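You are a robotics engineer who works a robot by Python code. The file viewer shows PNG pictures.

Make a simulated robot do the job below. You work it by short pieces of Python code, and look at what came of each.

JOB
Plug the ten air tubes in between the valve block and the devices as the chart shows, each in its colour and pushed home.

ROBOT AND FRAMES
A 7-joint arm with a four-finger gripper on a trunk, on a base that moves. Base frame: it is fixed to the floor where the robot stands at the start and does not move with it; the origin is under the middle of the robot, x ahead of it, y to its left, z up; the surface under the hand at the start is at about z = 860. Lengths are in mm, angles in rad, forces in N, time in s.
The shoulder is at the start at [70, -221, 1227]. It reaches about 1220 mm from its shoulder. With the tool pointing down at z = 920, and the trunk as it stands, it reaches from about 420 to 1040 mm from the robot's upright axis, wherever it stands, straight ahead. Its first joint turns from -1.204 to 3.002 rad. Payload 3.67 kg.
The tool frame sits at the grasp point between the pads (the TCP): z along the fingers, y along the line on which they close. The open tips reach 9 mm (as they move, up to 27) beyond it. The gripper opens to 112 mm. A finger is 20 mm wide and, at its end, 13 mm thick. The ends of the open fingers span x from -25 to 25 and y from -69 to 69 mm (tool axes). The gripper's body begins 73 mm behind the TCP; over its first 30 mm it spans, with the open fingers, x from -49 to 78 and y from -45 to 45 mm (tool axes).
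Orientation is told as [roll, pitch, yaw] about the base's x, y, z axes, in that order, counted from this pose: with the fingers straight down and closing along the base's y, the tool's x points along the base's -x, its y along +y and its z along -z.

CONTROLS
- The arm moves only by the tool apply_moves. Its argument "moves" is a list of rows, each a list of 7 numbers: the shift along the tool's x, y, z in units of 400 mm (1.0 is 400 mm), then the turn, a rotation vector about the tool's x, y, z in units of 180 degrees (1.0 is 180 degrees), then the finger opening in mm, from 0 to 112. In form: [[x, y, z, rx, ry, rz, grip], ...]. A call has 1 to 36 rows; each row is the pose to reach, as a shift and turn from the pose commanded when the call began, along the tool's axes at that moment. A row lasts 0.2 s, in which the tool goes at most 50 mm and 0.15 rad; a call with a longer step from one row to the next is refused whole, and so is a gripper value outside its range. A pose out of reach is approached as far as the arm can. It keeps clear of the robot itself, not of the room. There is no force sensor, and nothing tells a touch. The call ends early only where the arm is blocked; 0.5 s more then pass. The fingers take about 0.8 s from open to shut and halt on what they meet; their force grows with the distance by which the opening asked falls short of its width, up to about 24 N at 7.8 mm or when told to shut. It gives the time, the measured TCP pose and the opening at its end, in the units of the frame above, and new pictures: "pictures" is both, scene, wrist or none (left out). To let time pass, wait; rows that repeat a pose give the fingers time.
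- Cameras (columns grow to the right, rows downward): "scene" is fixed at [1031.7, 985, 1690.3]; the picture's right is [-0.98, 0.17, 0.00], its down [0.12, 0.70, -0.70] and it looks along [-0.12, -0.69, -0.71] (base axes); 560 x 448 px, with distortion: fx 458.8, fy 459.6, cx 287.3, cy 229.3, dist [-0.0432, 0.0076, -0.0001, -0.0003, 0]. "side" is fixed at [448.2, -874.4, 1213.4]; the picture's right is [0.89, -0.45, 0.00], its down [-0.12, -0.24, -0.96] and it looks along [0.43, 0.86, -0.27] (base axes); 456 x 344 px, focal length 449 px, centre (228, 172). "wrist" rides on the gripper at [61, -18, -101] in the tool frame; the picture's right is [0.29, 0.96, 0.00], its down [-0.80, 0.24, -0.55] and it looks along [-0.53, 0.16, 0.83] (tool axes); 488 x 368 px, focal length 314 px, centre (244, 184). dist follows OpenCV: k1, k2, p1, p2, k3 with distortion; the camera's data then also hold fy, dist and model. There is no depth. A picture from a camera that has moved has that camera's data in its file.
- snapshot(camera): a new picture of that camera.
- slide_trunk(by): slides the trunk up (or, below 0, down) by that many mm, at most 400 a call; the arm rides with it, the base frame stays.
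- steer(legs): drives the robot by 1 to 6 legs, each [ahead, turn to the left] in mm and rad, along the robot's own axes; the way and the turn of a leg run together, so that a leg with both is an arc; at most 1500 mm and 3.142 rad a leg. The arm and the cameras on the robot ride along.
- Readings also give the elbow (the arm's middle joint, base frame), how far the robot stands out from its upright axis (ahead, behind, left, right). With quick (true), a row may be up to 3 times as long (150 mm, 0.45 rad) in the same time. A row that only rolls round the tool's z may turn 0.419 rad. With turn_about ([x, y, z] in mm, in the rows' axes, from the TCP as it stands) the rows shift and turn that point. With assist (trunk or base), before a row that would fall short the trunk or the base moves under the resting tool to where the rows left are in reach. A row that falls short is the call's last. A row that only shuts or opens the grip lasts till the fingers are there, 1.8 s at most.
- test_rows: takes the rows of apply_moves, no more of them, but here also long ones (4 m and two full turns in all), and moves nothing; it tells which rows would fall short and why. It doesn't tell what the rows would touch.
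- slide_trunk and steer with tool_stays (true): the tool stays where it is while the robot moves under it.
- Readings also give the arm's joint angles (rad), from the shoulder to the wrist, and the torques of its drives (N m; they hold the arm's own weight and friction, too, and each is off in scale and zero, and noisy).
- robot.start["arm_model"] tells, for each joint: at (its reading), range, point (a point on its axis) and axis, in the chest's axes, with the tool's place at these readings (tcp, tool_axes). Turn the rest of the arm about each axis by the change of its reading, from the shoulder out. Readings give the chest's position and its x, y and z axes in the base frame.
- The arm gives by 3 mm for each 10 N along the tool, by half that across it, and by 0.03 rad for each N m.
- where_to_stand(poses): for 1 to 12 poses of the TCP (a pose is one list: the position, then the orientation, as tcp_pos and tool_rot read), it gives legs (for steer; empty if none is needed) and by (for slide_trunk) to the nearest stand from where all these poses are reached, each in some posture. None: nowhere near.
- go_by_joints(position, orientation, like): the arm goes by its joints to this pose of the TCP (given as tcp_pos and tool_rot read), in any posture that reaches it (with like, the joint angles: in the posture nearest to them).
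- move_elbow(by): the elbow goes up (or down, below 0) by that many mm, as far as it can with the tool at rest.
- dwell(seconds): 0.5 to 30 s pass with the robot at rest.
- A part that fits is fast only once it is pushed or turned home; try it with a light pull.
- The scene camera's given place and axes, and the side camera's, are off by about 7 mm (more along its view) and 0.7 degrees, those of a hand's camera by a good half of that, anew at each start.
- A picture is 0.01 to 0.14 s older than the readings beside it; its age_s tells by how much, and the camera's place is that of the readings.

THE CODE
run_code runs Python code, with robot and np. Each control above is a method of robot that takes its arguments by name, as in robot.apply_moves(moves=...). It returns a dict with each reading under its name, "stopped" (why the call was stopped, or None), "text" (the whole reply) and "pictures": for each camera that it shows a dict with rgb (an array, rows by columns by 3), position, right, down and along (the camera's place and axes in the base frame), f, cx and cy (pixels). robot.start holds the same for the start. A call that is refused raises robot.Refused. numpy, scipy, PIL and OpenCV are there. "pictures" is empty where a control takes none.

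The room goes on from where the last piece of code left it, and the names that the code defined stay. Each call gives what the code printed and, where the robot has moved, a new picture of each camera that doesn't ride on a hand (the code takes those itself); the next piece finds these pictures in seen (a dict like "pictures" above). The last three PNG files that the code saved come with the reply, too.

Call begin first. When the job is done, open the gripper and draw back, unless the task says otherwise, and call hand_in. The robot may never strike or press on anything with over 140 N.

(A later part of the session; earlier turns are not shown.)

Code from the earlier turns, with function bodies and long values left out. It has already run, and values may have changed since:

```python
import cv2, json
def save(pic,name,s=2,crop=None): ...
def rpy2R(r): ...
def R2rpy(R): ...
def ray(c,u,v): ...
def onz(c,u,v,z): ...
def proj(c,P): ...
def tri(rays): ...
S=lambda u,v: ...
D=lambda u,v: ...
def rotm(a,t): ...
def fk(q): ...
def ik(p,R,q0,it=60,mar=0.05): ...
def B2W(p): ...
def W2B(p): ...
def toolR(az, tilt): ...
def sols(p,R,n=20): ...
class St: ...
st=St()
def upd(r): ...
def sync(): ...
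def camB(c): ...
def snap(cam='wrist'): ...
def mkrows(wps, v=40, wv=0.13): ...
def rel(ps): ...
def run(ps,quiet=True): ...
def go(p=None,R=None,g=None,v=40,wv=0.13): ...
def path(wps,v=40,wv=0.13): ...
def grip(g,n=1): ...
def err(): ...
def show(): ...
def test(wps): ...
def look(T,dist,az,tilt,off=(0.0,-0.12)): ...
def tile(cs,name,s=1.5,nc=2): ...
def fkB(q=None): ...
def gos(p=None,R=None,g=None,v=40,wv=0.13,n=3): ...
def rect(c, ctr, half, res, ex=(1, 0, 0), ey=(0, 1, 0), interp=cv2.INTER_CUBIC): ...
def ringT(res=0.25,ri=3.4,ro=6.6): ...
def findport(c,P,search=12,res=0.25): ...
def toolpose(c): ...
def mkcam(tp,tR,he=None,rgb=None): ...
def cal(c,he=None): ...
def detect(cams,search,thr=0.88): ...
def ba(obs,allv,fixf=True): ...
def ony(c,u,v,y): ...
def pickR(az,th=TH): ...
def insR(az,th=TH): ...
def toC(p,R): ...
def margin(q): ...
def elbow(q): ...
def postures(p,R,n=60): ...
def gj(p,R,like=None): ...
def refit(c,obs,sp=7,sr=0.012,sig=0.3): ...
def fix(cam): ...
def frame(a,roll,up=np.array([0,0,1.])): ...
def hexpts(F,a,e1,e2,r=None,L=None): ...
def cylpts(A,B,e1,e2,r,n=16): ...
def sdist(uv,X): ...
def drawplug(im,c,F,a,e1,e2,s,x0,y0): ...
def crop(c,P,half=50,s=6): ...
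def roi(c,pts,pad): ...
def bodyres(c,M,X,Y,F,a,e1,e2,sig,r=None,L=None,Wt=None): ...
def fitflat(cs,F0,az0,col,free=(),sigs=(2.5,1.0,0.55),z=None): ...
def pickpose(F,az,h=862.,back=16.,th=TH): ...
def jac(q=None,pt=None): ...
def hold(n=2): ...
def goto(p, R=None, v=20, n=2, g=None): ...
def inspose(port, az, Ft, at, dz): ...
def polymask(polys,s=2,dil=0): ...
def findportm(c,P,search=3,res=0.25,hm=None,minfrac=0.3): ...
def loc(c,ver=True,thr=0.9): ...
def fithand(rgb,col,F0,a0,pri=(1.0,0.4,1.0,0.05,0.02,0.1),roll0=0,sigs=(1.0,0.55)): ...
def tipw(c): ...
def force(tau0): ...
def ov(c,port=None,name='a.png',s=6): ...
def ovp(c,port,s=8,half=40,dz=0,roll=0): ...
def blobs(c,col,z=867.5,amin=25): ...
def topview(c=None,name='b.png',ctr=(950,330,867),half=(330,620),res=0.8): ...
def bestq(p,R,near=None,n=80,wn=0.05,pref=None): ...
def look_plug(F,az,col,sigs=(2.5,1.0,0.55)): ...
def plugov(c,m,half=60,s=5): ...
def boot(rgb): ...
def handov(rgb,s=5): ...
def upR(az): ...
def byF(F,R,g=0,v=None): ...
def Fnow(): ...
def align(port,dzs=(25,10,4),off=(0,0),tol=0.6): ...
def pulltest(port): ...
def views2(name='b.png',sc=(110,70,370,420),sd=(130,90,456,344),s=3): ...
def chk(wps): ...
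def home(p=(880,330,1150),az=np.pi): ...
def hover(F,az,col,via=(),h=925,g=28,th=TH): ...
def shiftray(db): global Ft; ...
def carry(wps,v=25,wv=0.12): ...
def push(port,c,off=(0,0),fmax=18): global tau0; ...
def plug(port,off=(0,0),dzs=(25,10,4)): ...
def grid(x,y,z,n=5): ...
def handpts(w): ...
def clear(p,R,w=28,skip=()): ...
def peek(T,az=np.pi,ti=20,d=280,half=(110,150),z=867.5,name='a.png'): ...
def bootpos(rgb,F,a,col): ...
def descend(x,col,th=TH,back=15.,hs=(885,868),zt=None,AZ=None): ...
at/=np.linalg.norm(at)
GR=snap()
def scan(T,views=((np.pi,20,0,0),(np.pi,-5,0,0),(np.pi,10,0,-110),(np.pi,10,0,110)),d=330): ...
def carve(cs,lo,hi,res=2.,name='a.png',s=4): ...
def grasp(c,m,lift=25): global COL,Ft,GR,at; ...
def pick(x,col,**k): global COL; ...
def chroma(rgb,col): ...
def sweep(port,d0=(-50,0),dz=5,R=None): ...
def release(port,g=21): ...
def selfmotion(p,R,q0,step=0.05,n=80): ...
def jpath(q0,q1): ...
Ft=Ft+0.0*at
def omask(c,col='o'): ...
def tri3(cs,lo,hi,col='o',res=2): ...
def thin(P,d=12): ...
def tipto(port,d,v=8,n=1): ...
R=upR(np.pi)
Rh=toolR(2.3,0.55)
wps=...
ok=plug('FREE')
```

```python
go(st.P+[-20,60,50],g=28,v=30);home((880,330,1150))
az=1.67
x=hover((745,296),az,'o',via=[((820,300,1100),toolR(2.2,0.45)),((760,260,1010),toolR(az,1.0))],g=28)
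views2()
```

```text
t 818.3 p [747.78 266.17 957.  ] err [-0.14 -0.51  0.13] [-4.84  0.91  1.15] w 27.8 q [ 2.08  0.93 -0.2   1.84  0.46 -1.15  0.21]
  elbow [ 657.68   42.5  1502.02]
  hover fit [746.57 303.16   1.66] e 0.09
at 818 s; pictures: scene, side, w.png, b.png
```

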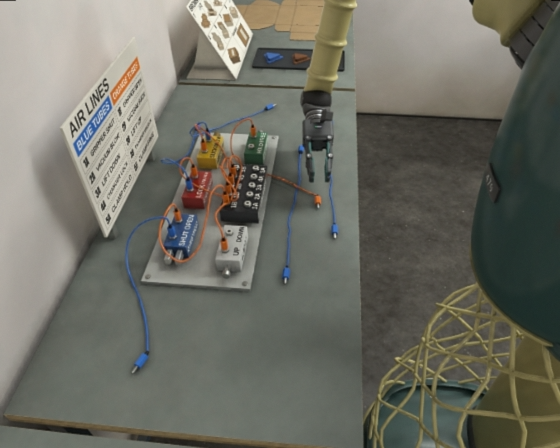

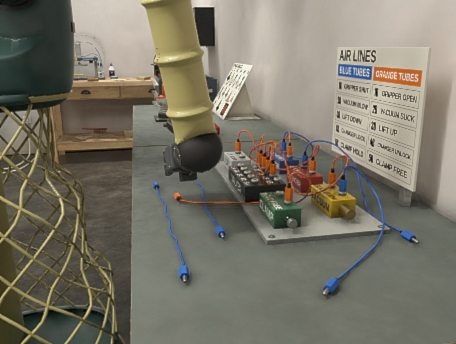

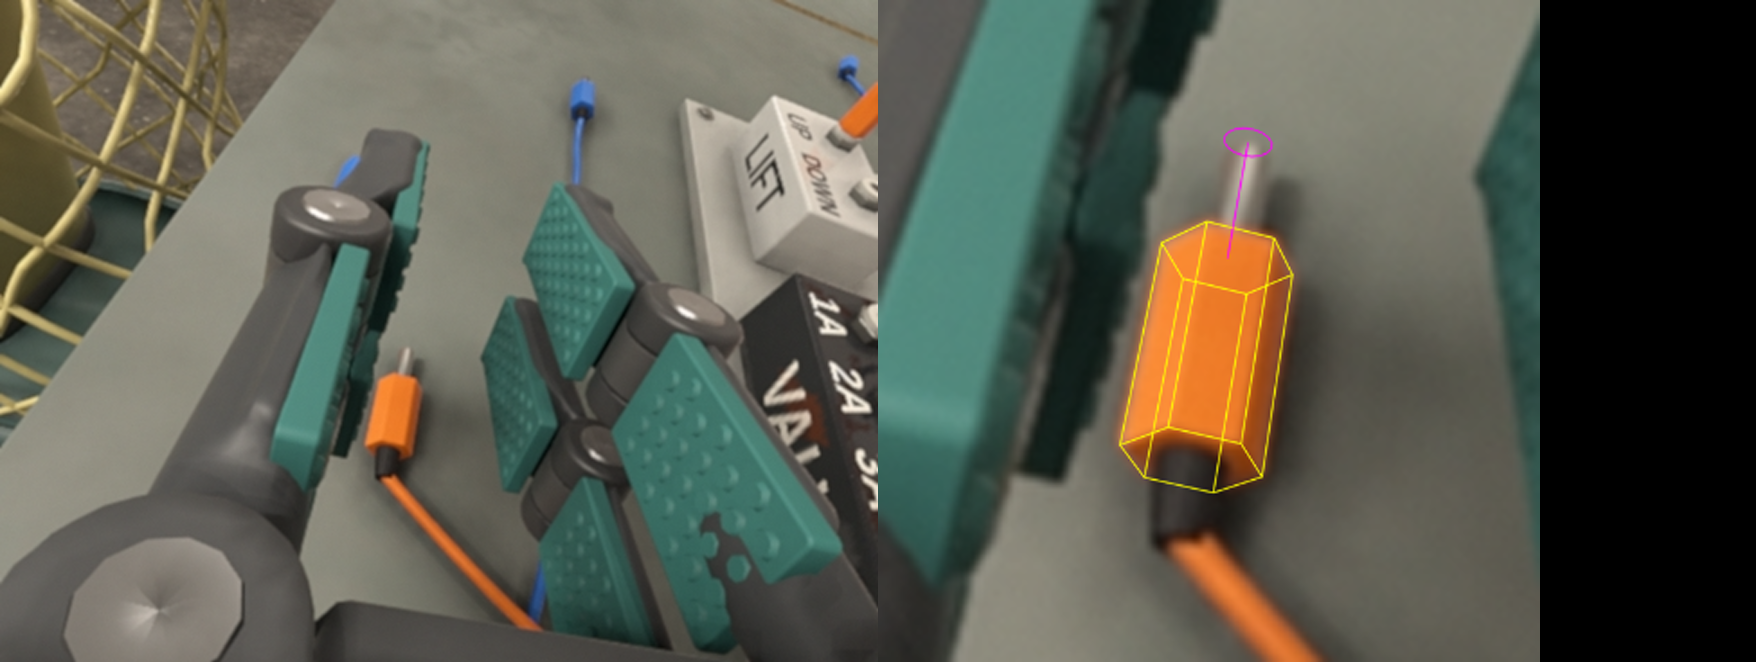

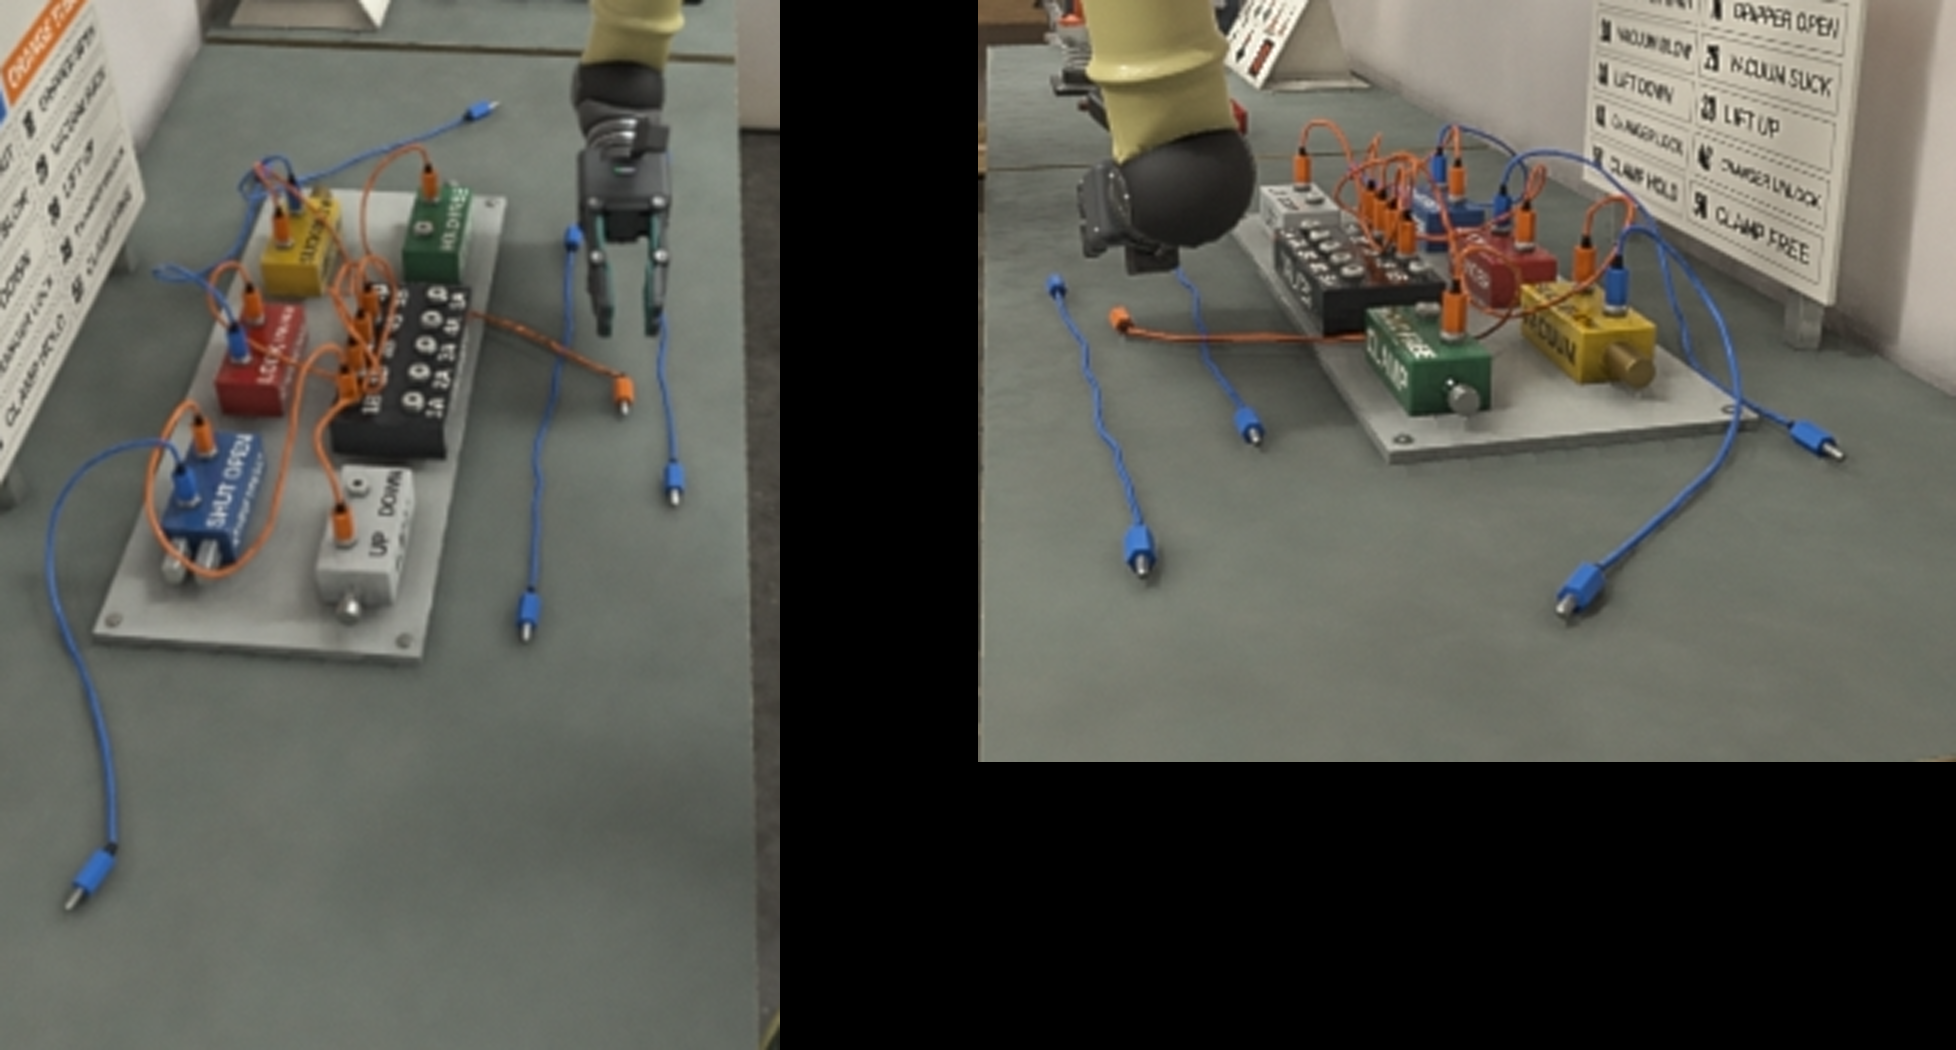

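```python
ok=pick(x,'o');print(ok)
R=upR(np.pi)
if ok:
    wps=[byF((780,270,1000),toolR(1.9,0.8)),byF((880,210,1150),toolR(2.5,0.1)),byF((1000,170,1190),R),byF((1010,200,1100),R),byF((975,215,1050),R)]
    print(carry(wps,v=22))
```

```text
clearance [('plate', 83.5), ('valve', 92.3), ('clamp', 103.7)]
  h 885 [747.19 302.62   1.65] e 0.07 in tool [-38.25  -0.52  46.43]
  h 868 [746.59 301.04   1.65] e 0.09 in tool [-20.72  -0.14  35.9 ]
  low K 860.4/861.0 [746.12 302.45   1.64] e 0.08 in tool [-13.82   0.7   36.12] dt [-0.03  0.  ]
  low K 862.1/862.2 [746.93 302.07   1.65] e 0.11 in tool [-14.79  -0.42  36.85] dt [ 0.01 -0.05]
  Ft [-14.79   0.    36.85] [0.34 0.   0.94] width 16.1 boot before/after [25.8 32.1] [25.  31.4]
True
t 830.7 p [ 947.41  212.81 1078.8 ] err [-1.02 -2.19 -0.71] [-1.88  3.42  1.11] w 16.1 q [ 2.48  0.45 -0.27  2.09 -0.19  0.02 -0.32]
  elbow [ 684.28  229.83 1730.4 ]
  loc 5B(0.2,0.0|1.0) 2A(0.2,-0.0|0.9) corr [-0.2  -0.01  0.07] res 0.01
True
at 831 s; pictures: scene, side, a.png, w.png, b.png
```

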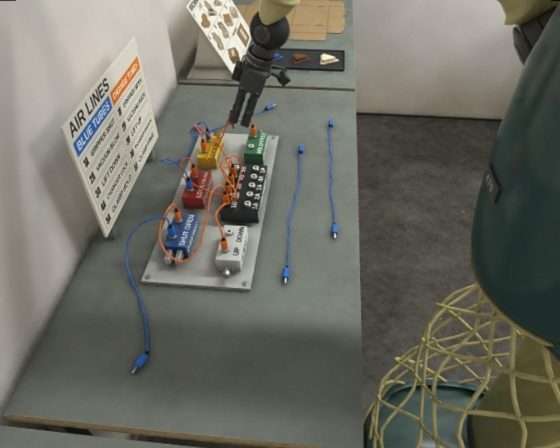

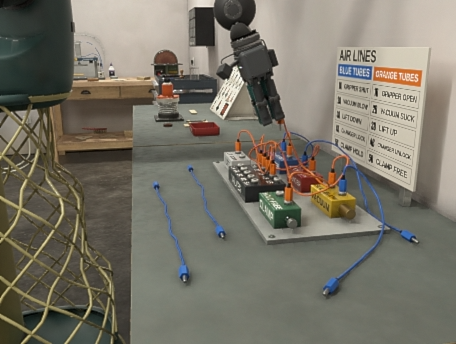

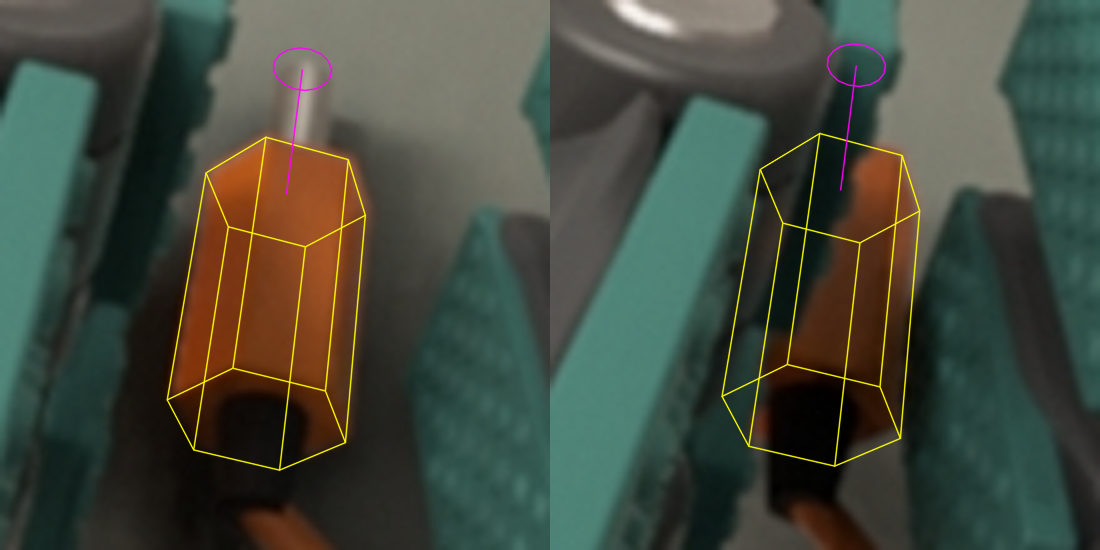

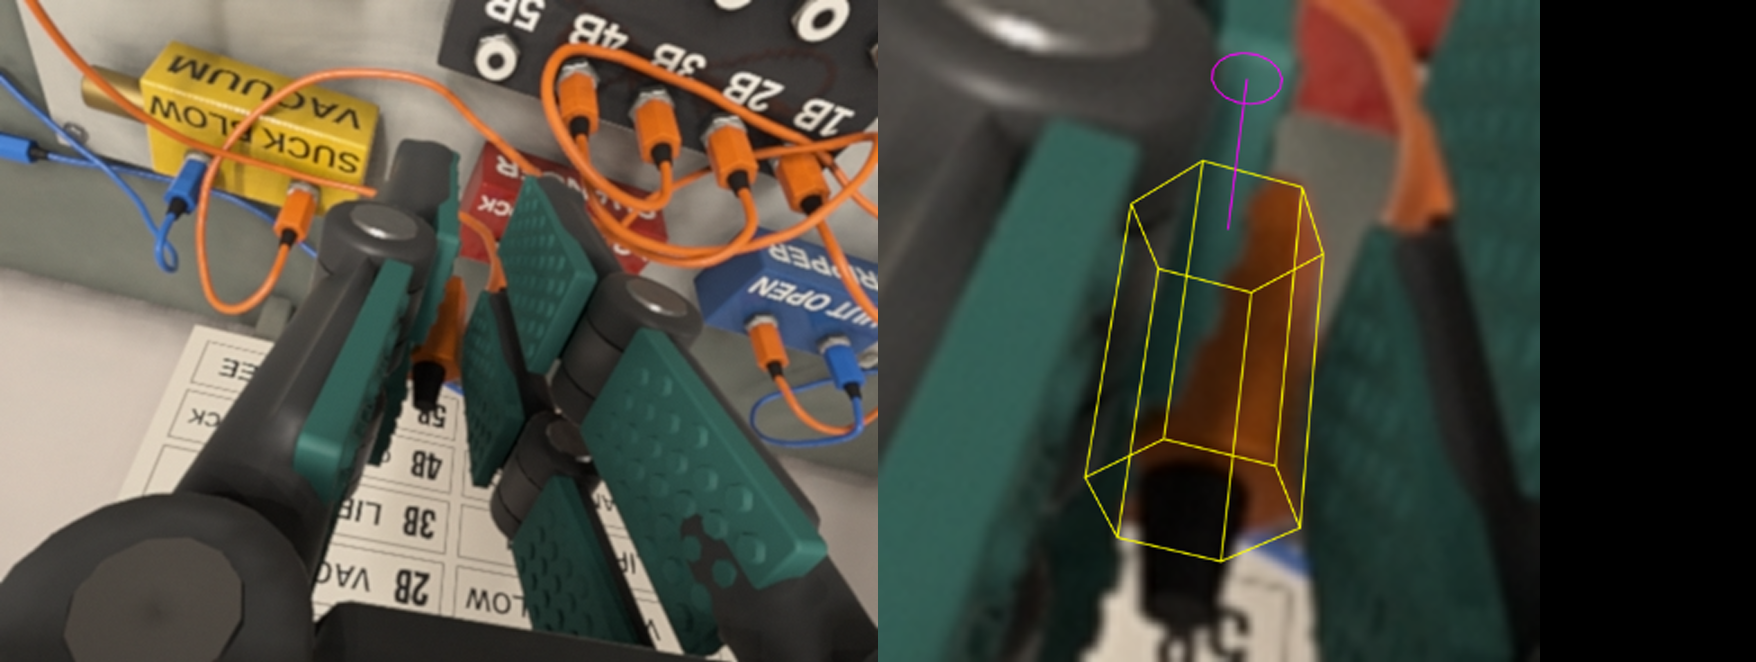

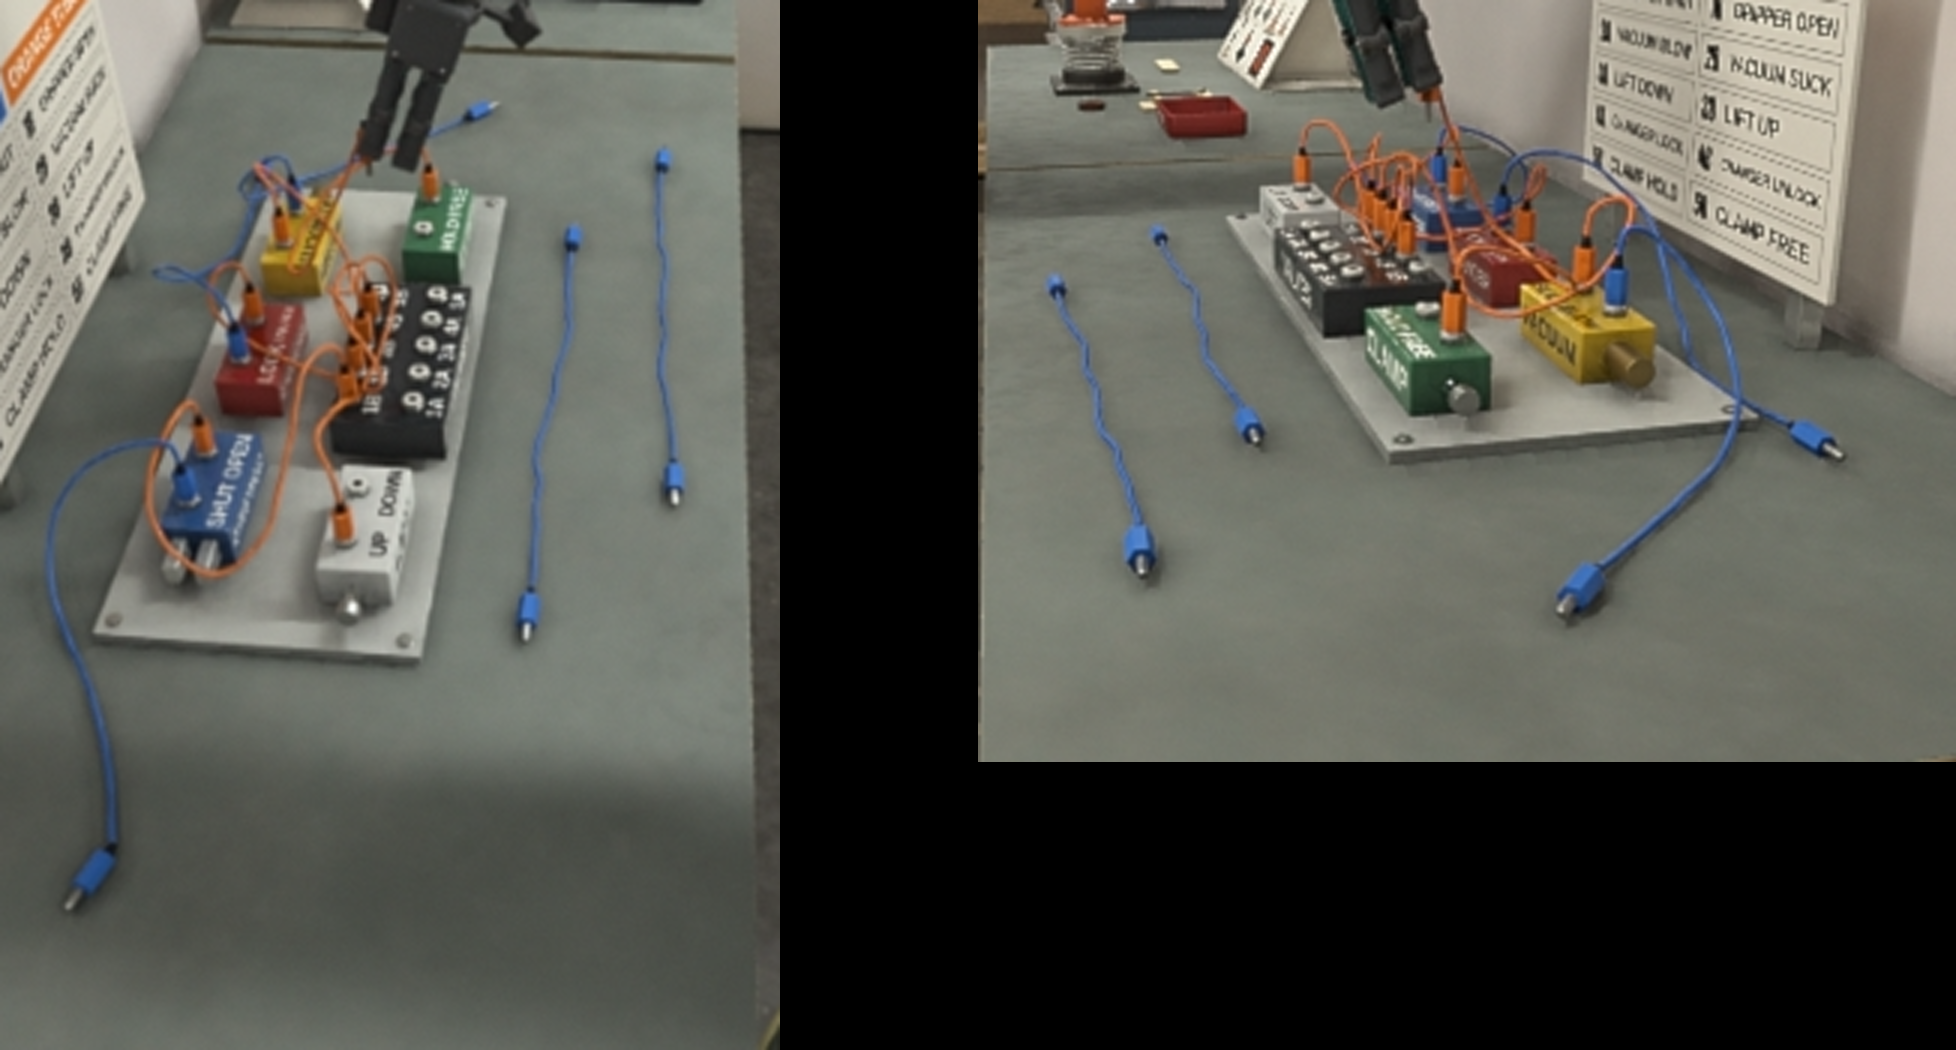

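```python
Ft=Ft+0.9*at;GR['w']=st.w
tipto('5B',(0,-14,60),12);c1=tipto('5B',(0,-14,20),10);c2=tipto('5B',(0,-8,5),6);c3=tipto('5B',(0,0,4),4)
tile([c1,c2,c3,cv2.resize(ov(c3,'5B',None,4),(368,368))],'w.png',1.7,2);views2(sc=(170,110,300,240),sd=(215,110,355,240),s=7)
```

```text
at 835 s; pictures: scene, side, w.png, b.png
```

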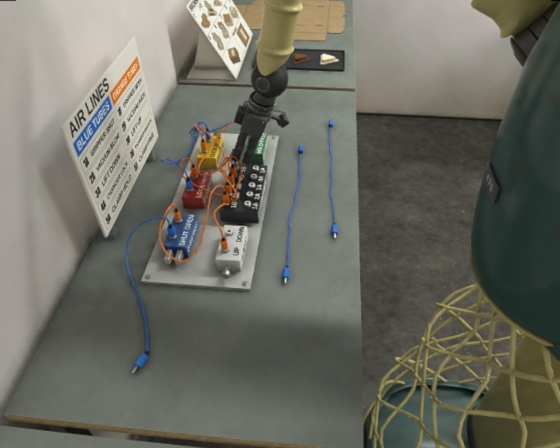

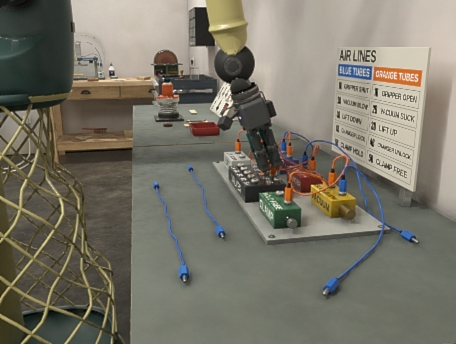

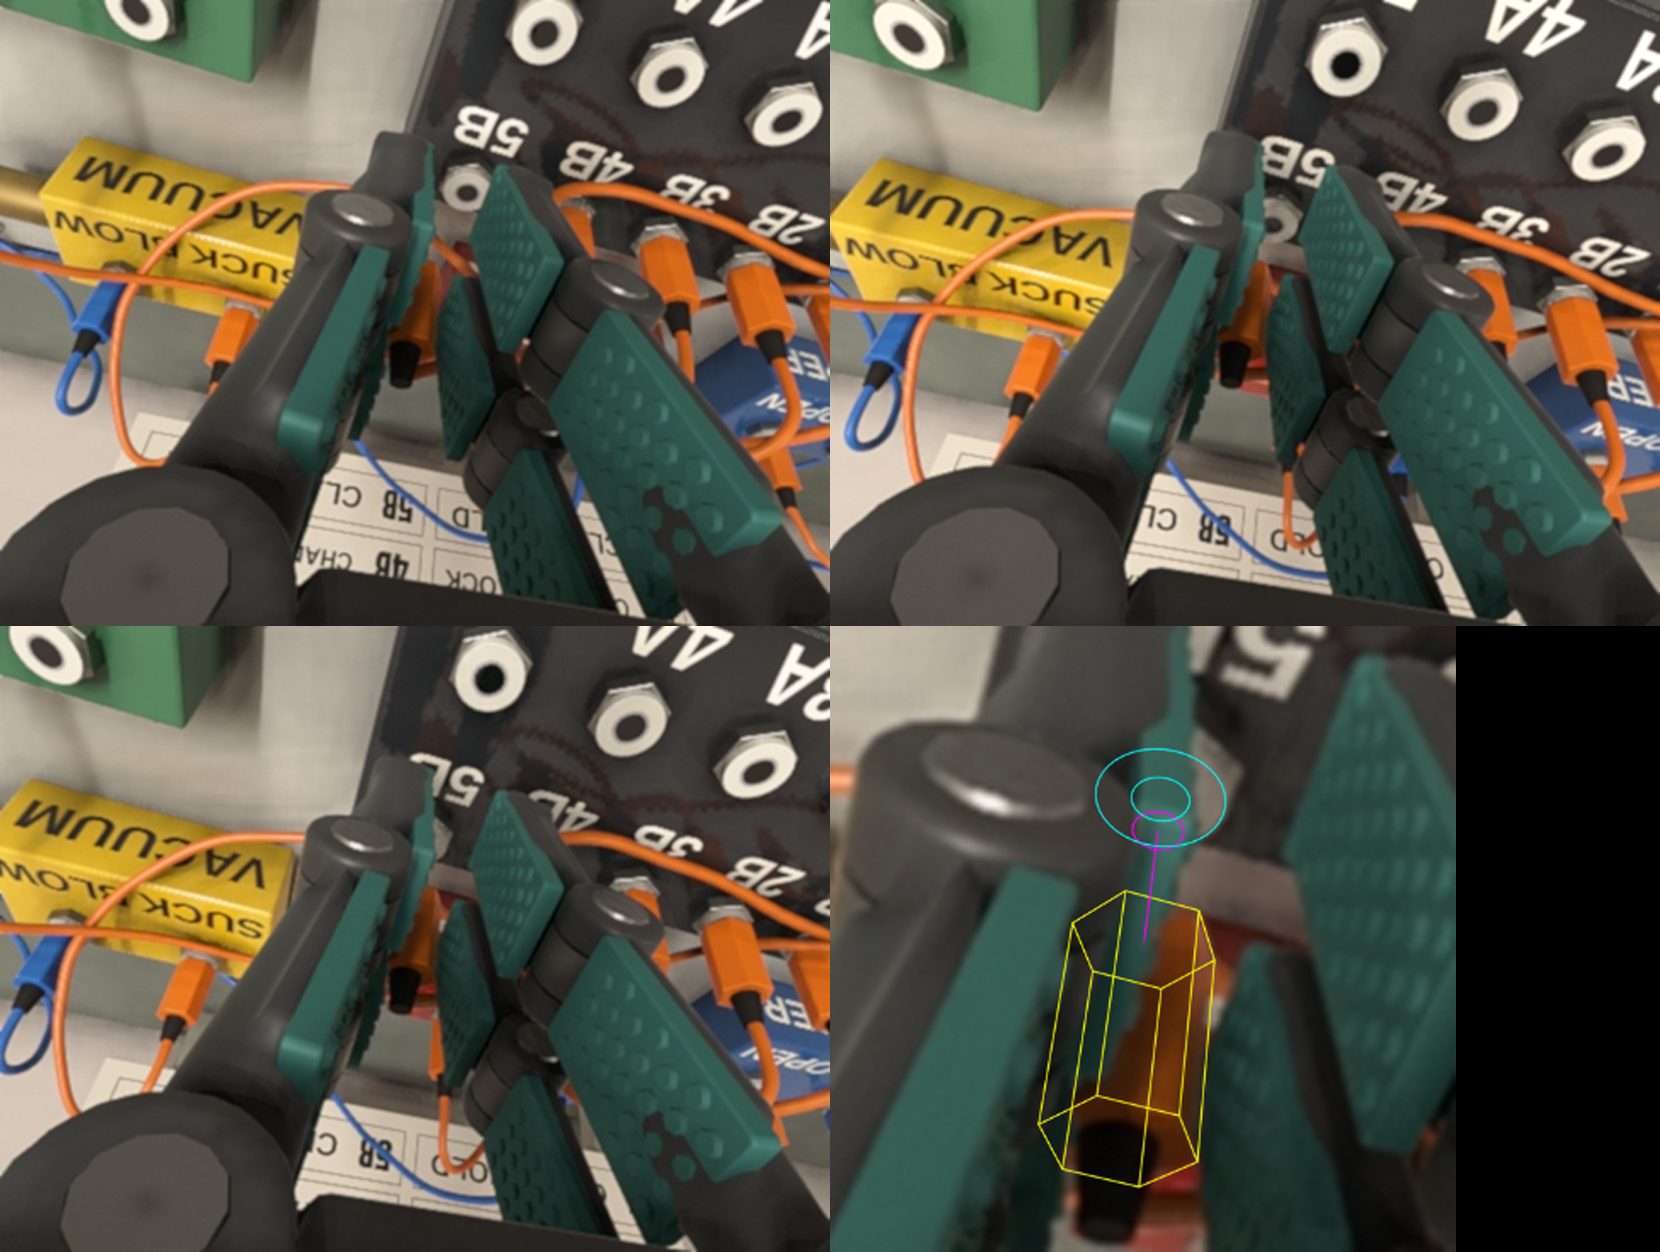

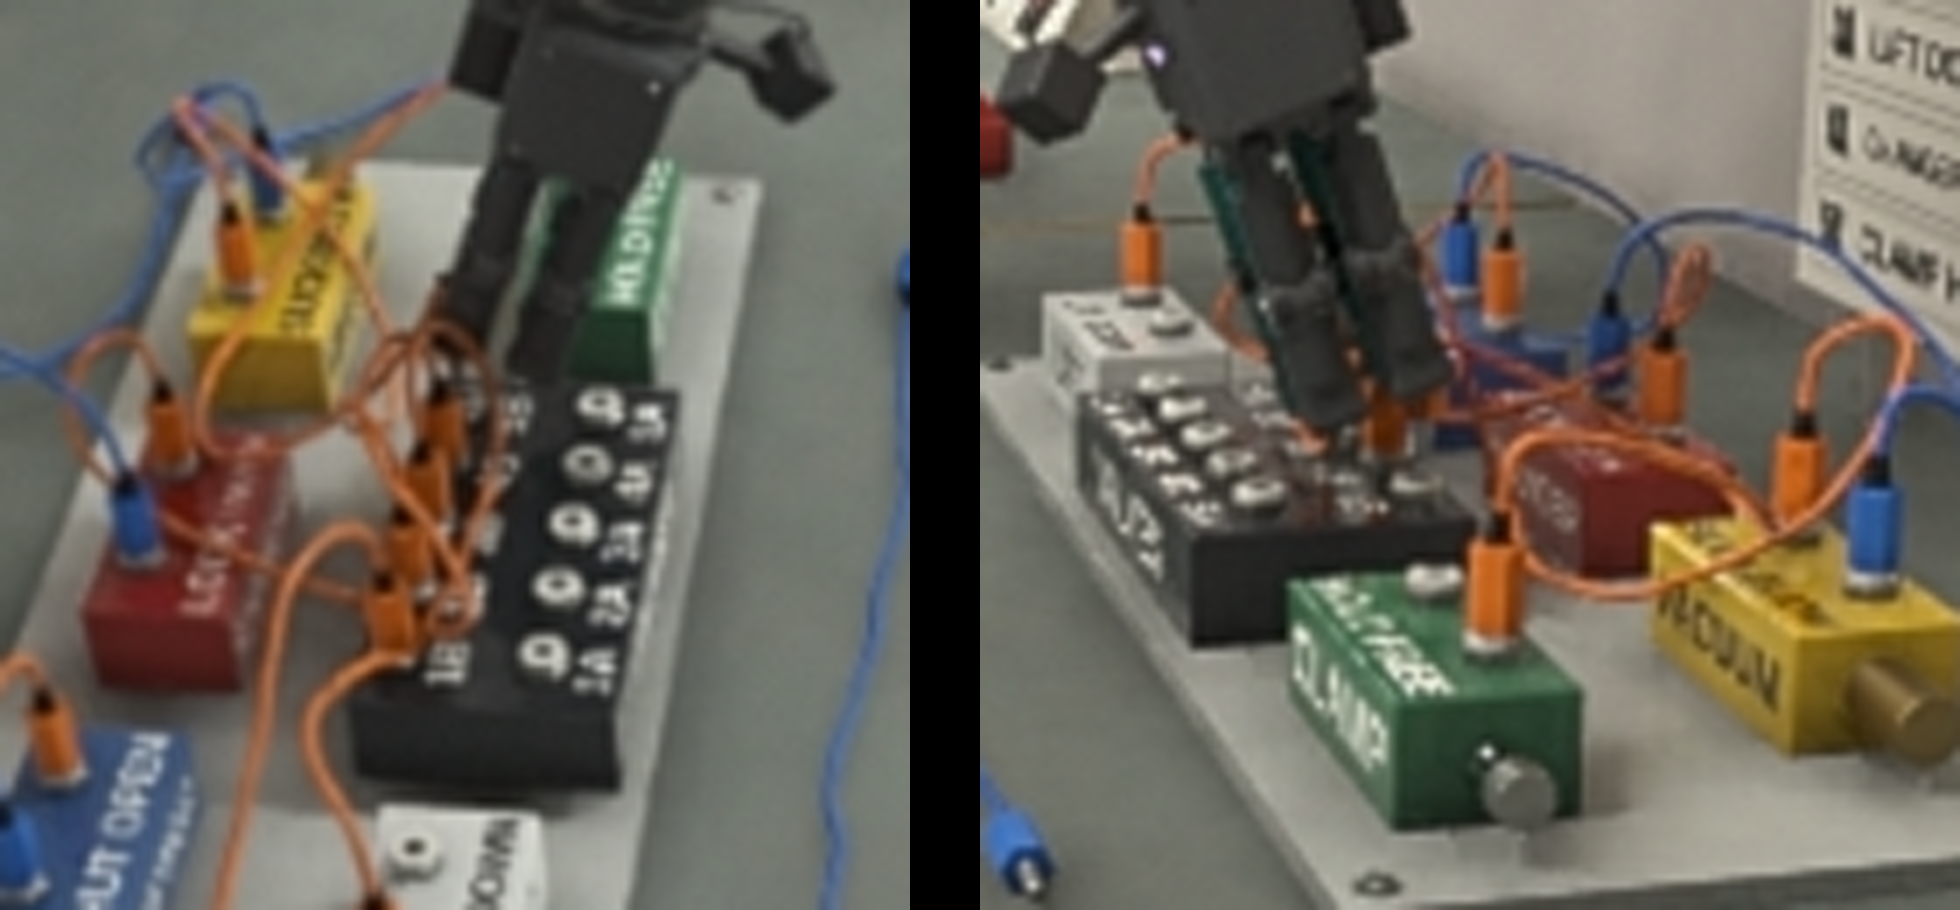

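```python
ok=plug('5B',dzs=(3.5,));print(ok)
if ok: go(st.P+[-20,0,40],v=15);go(st.P+[-10,0,80],v=25)
views2()
```

```text
aligned [ 0.19 -0.54  2.88] ports seen 4 axis [-0. -0. -1.]
  push 0.7:-1 -0.1:1 -2.3:-1 -4.1:-0 -4.8:1 -7.7:2 -9.0:2 -10.3:3 -11.2:6 -11.9:7 -14.7:8 -16.3:7 -16.4:8 -16.5:10 -16.6:12 -16.7:14 end [ -0.27  -0.28 -16.7 ] [ 2.37  0.13 14.17]
  pull -16.7:7 -16.7:4 -16.7:3 -16.6:0 -16.7:-1 -16.6:-3 -16.6:-7 end [ -1.07  -0.36 -16.59] HOLDS
True
at 855 s; pictures: scene, side, a.png, b.png
```

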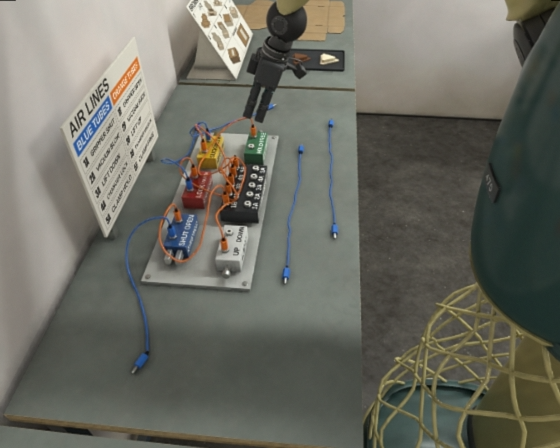

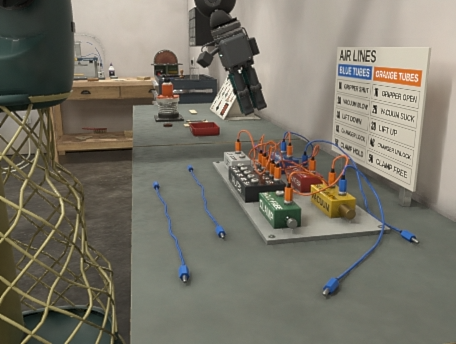

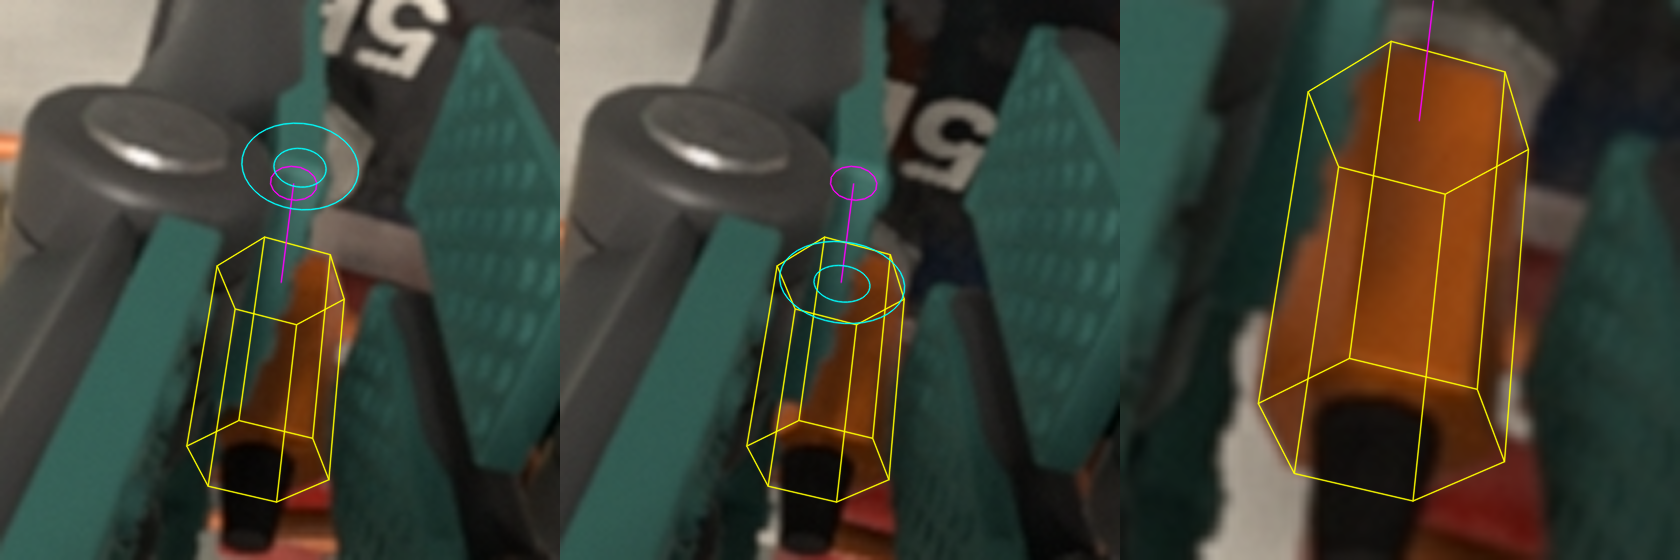

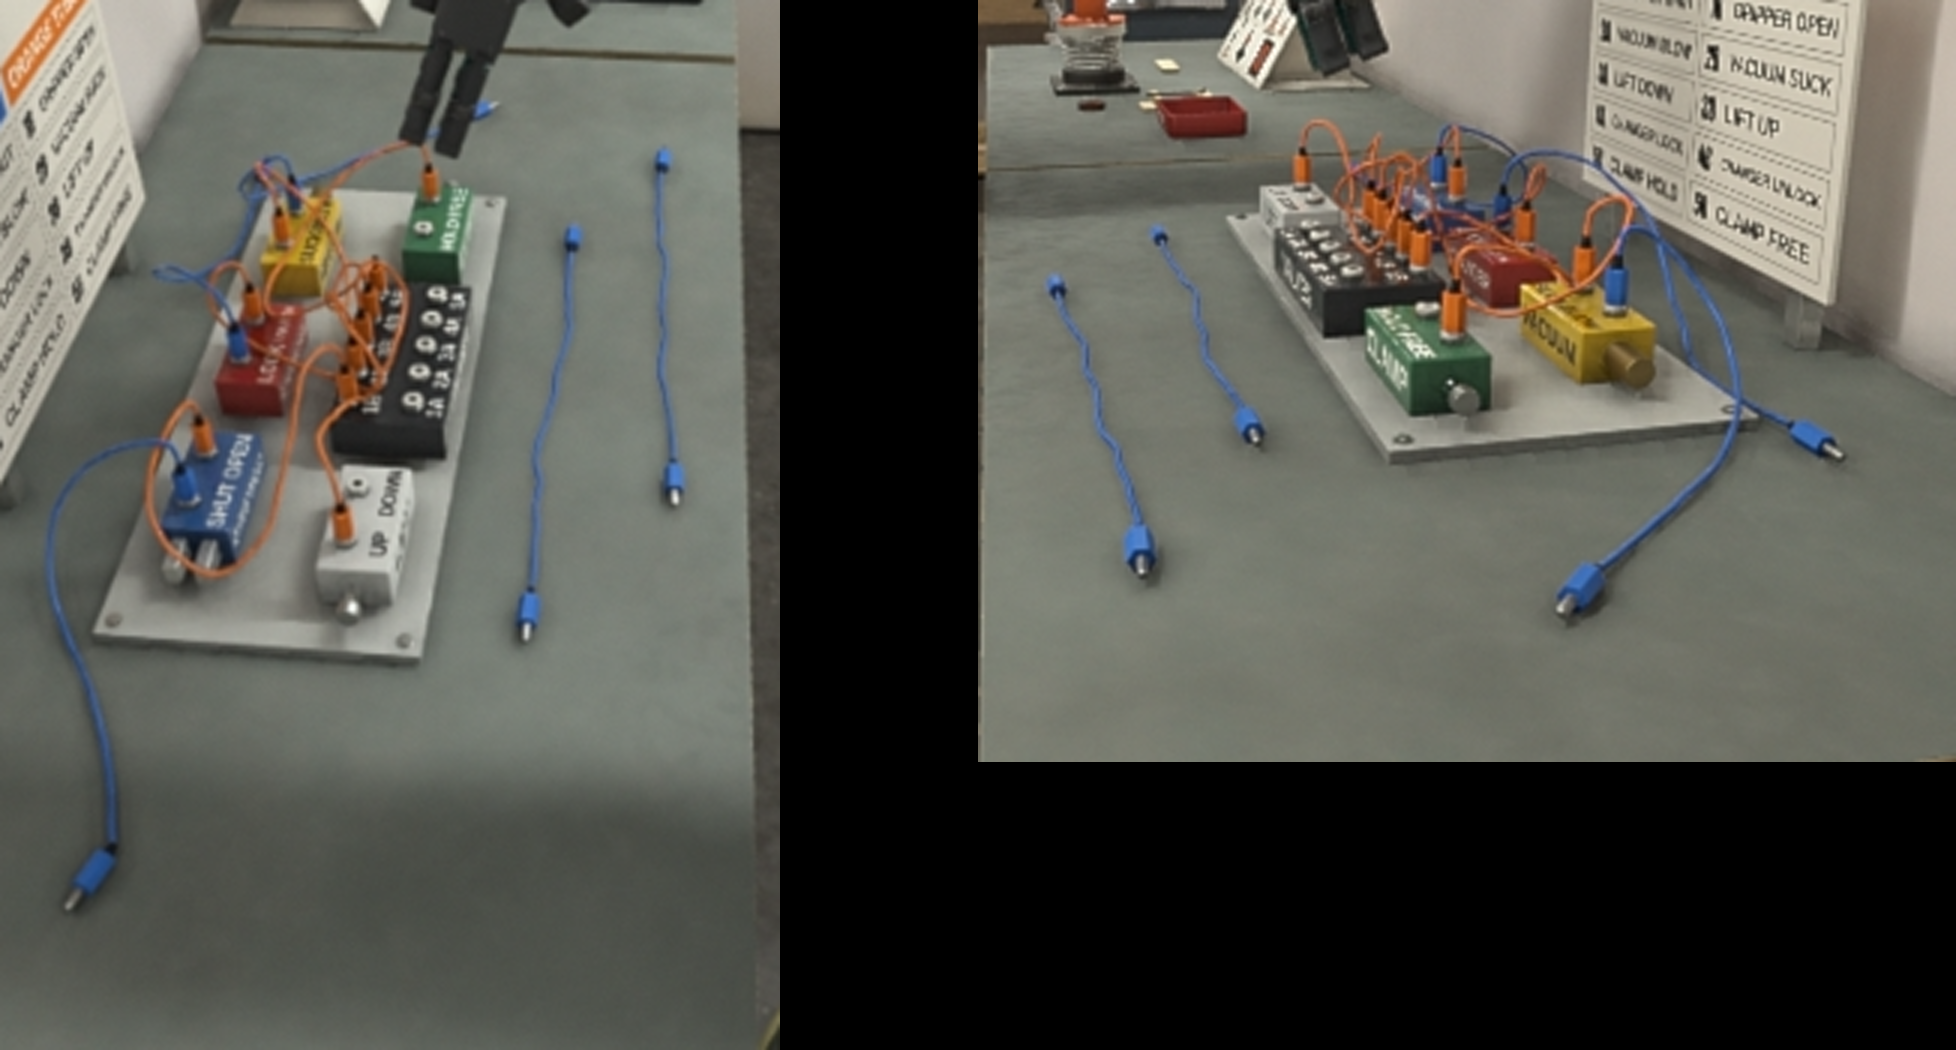

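```python
go(st.P+[0,-60,40],v=30)
c=peek((1030,-90),d=340,half=(190,200));show()
x5,m,e=fitflat([c],(905,-205),-2.3,'b',sigs=(8,4,2,1,0.55));print(x5[:3],e)
x1,m,e=fitflat([c],(1148,-62),-1.6,'b',sigs=(8,4,2,1,0.55));print(x1[:3],e)
```

```text
[1019.05 -116.47 1087.12]
t 859.0 p [1015.42 -115.68 1088.2 ] err [-3.63  0.79  1.08] [-0.94 -0.07  5.14] w 111.9 q [ 2.01  0.64 -0.25  0.93 -0.25 -1.28 -0.57]
[ 923.11 -185.84   -2.35] 0.08883241417718929
[1150.23  -50.09   -1.52] 0.0956340103228925
at 859 s; pictures: scene, side, a.png
```

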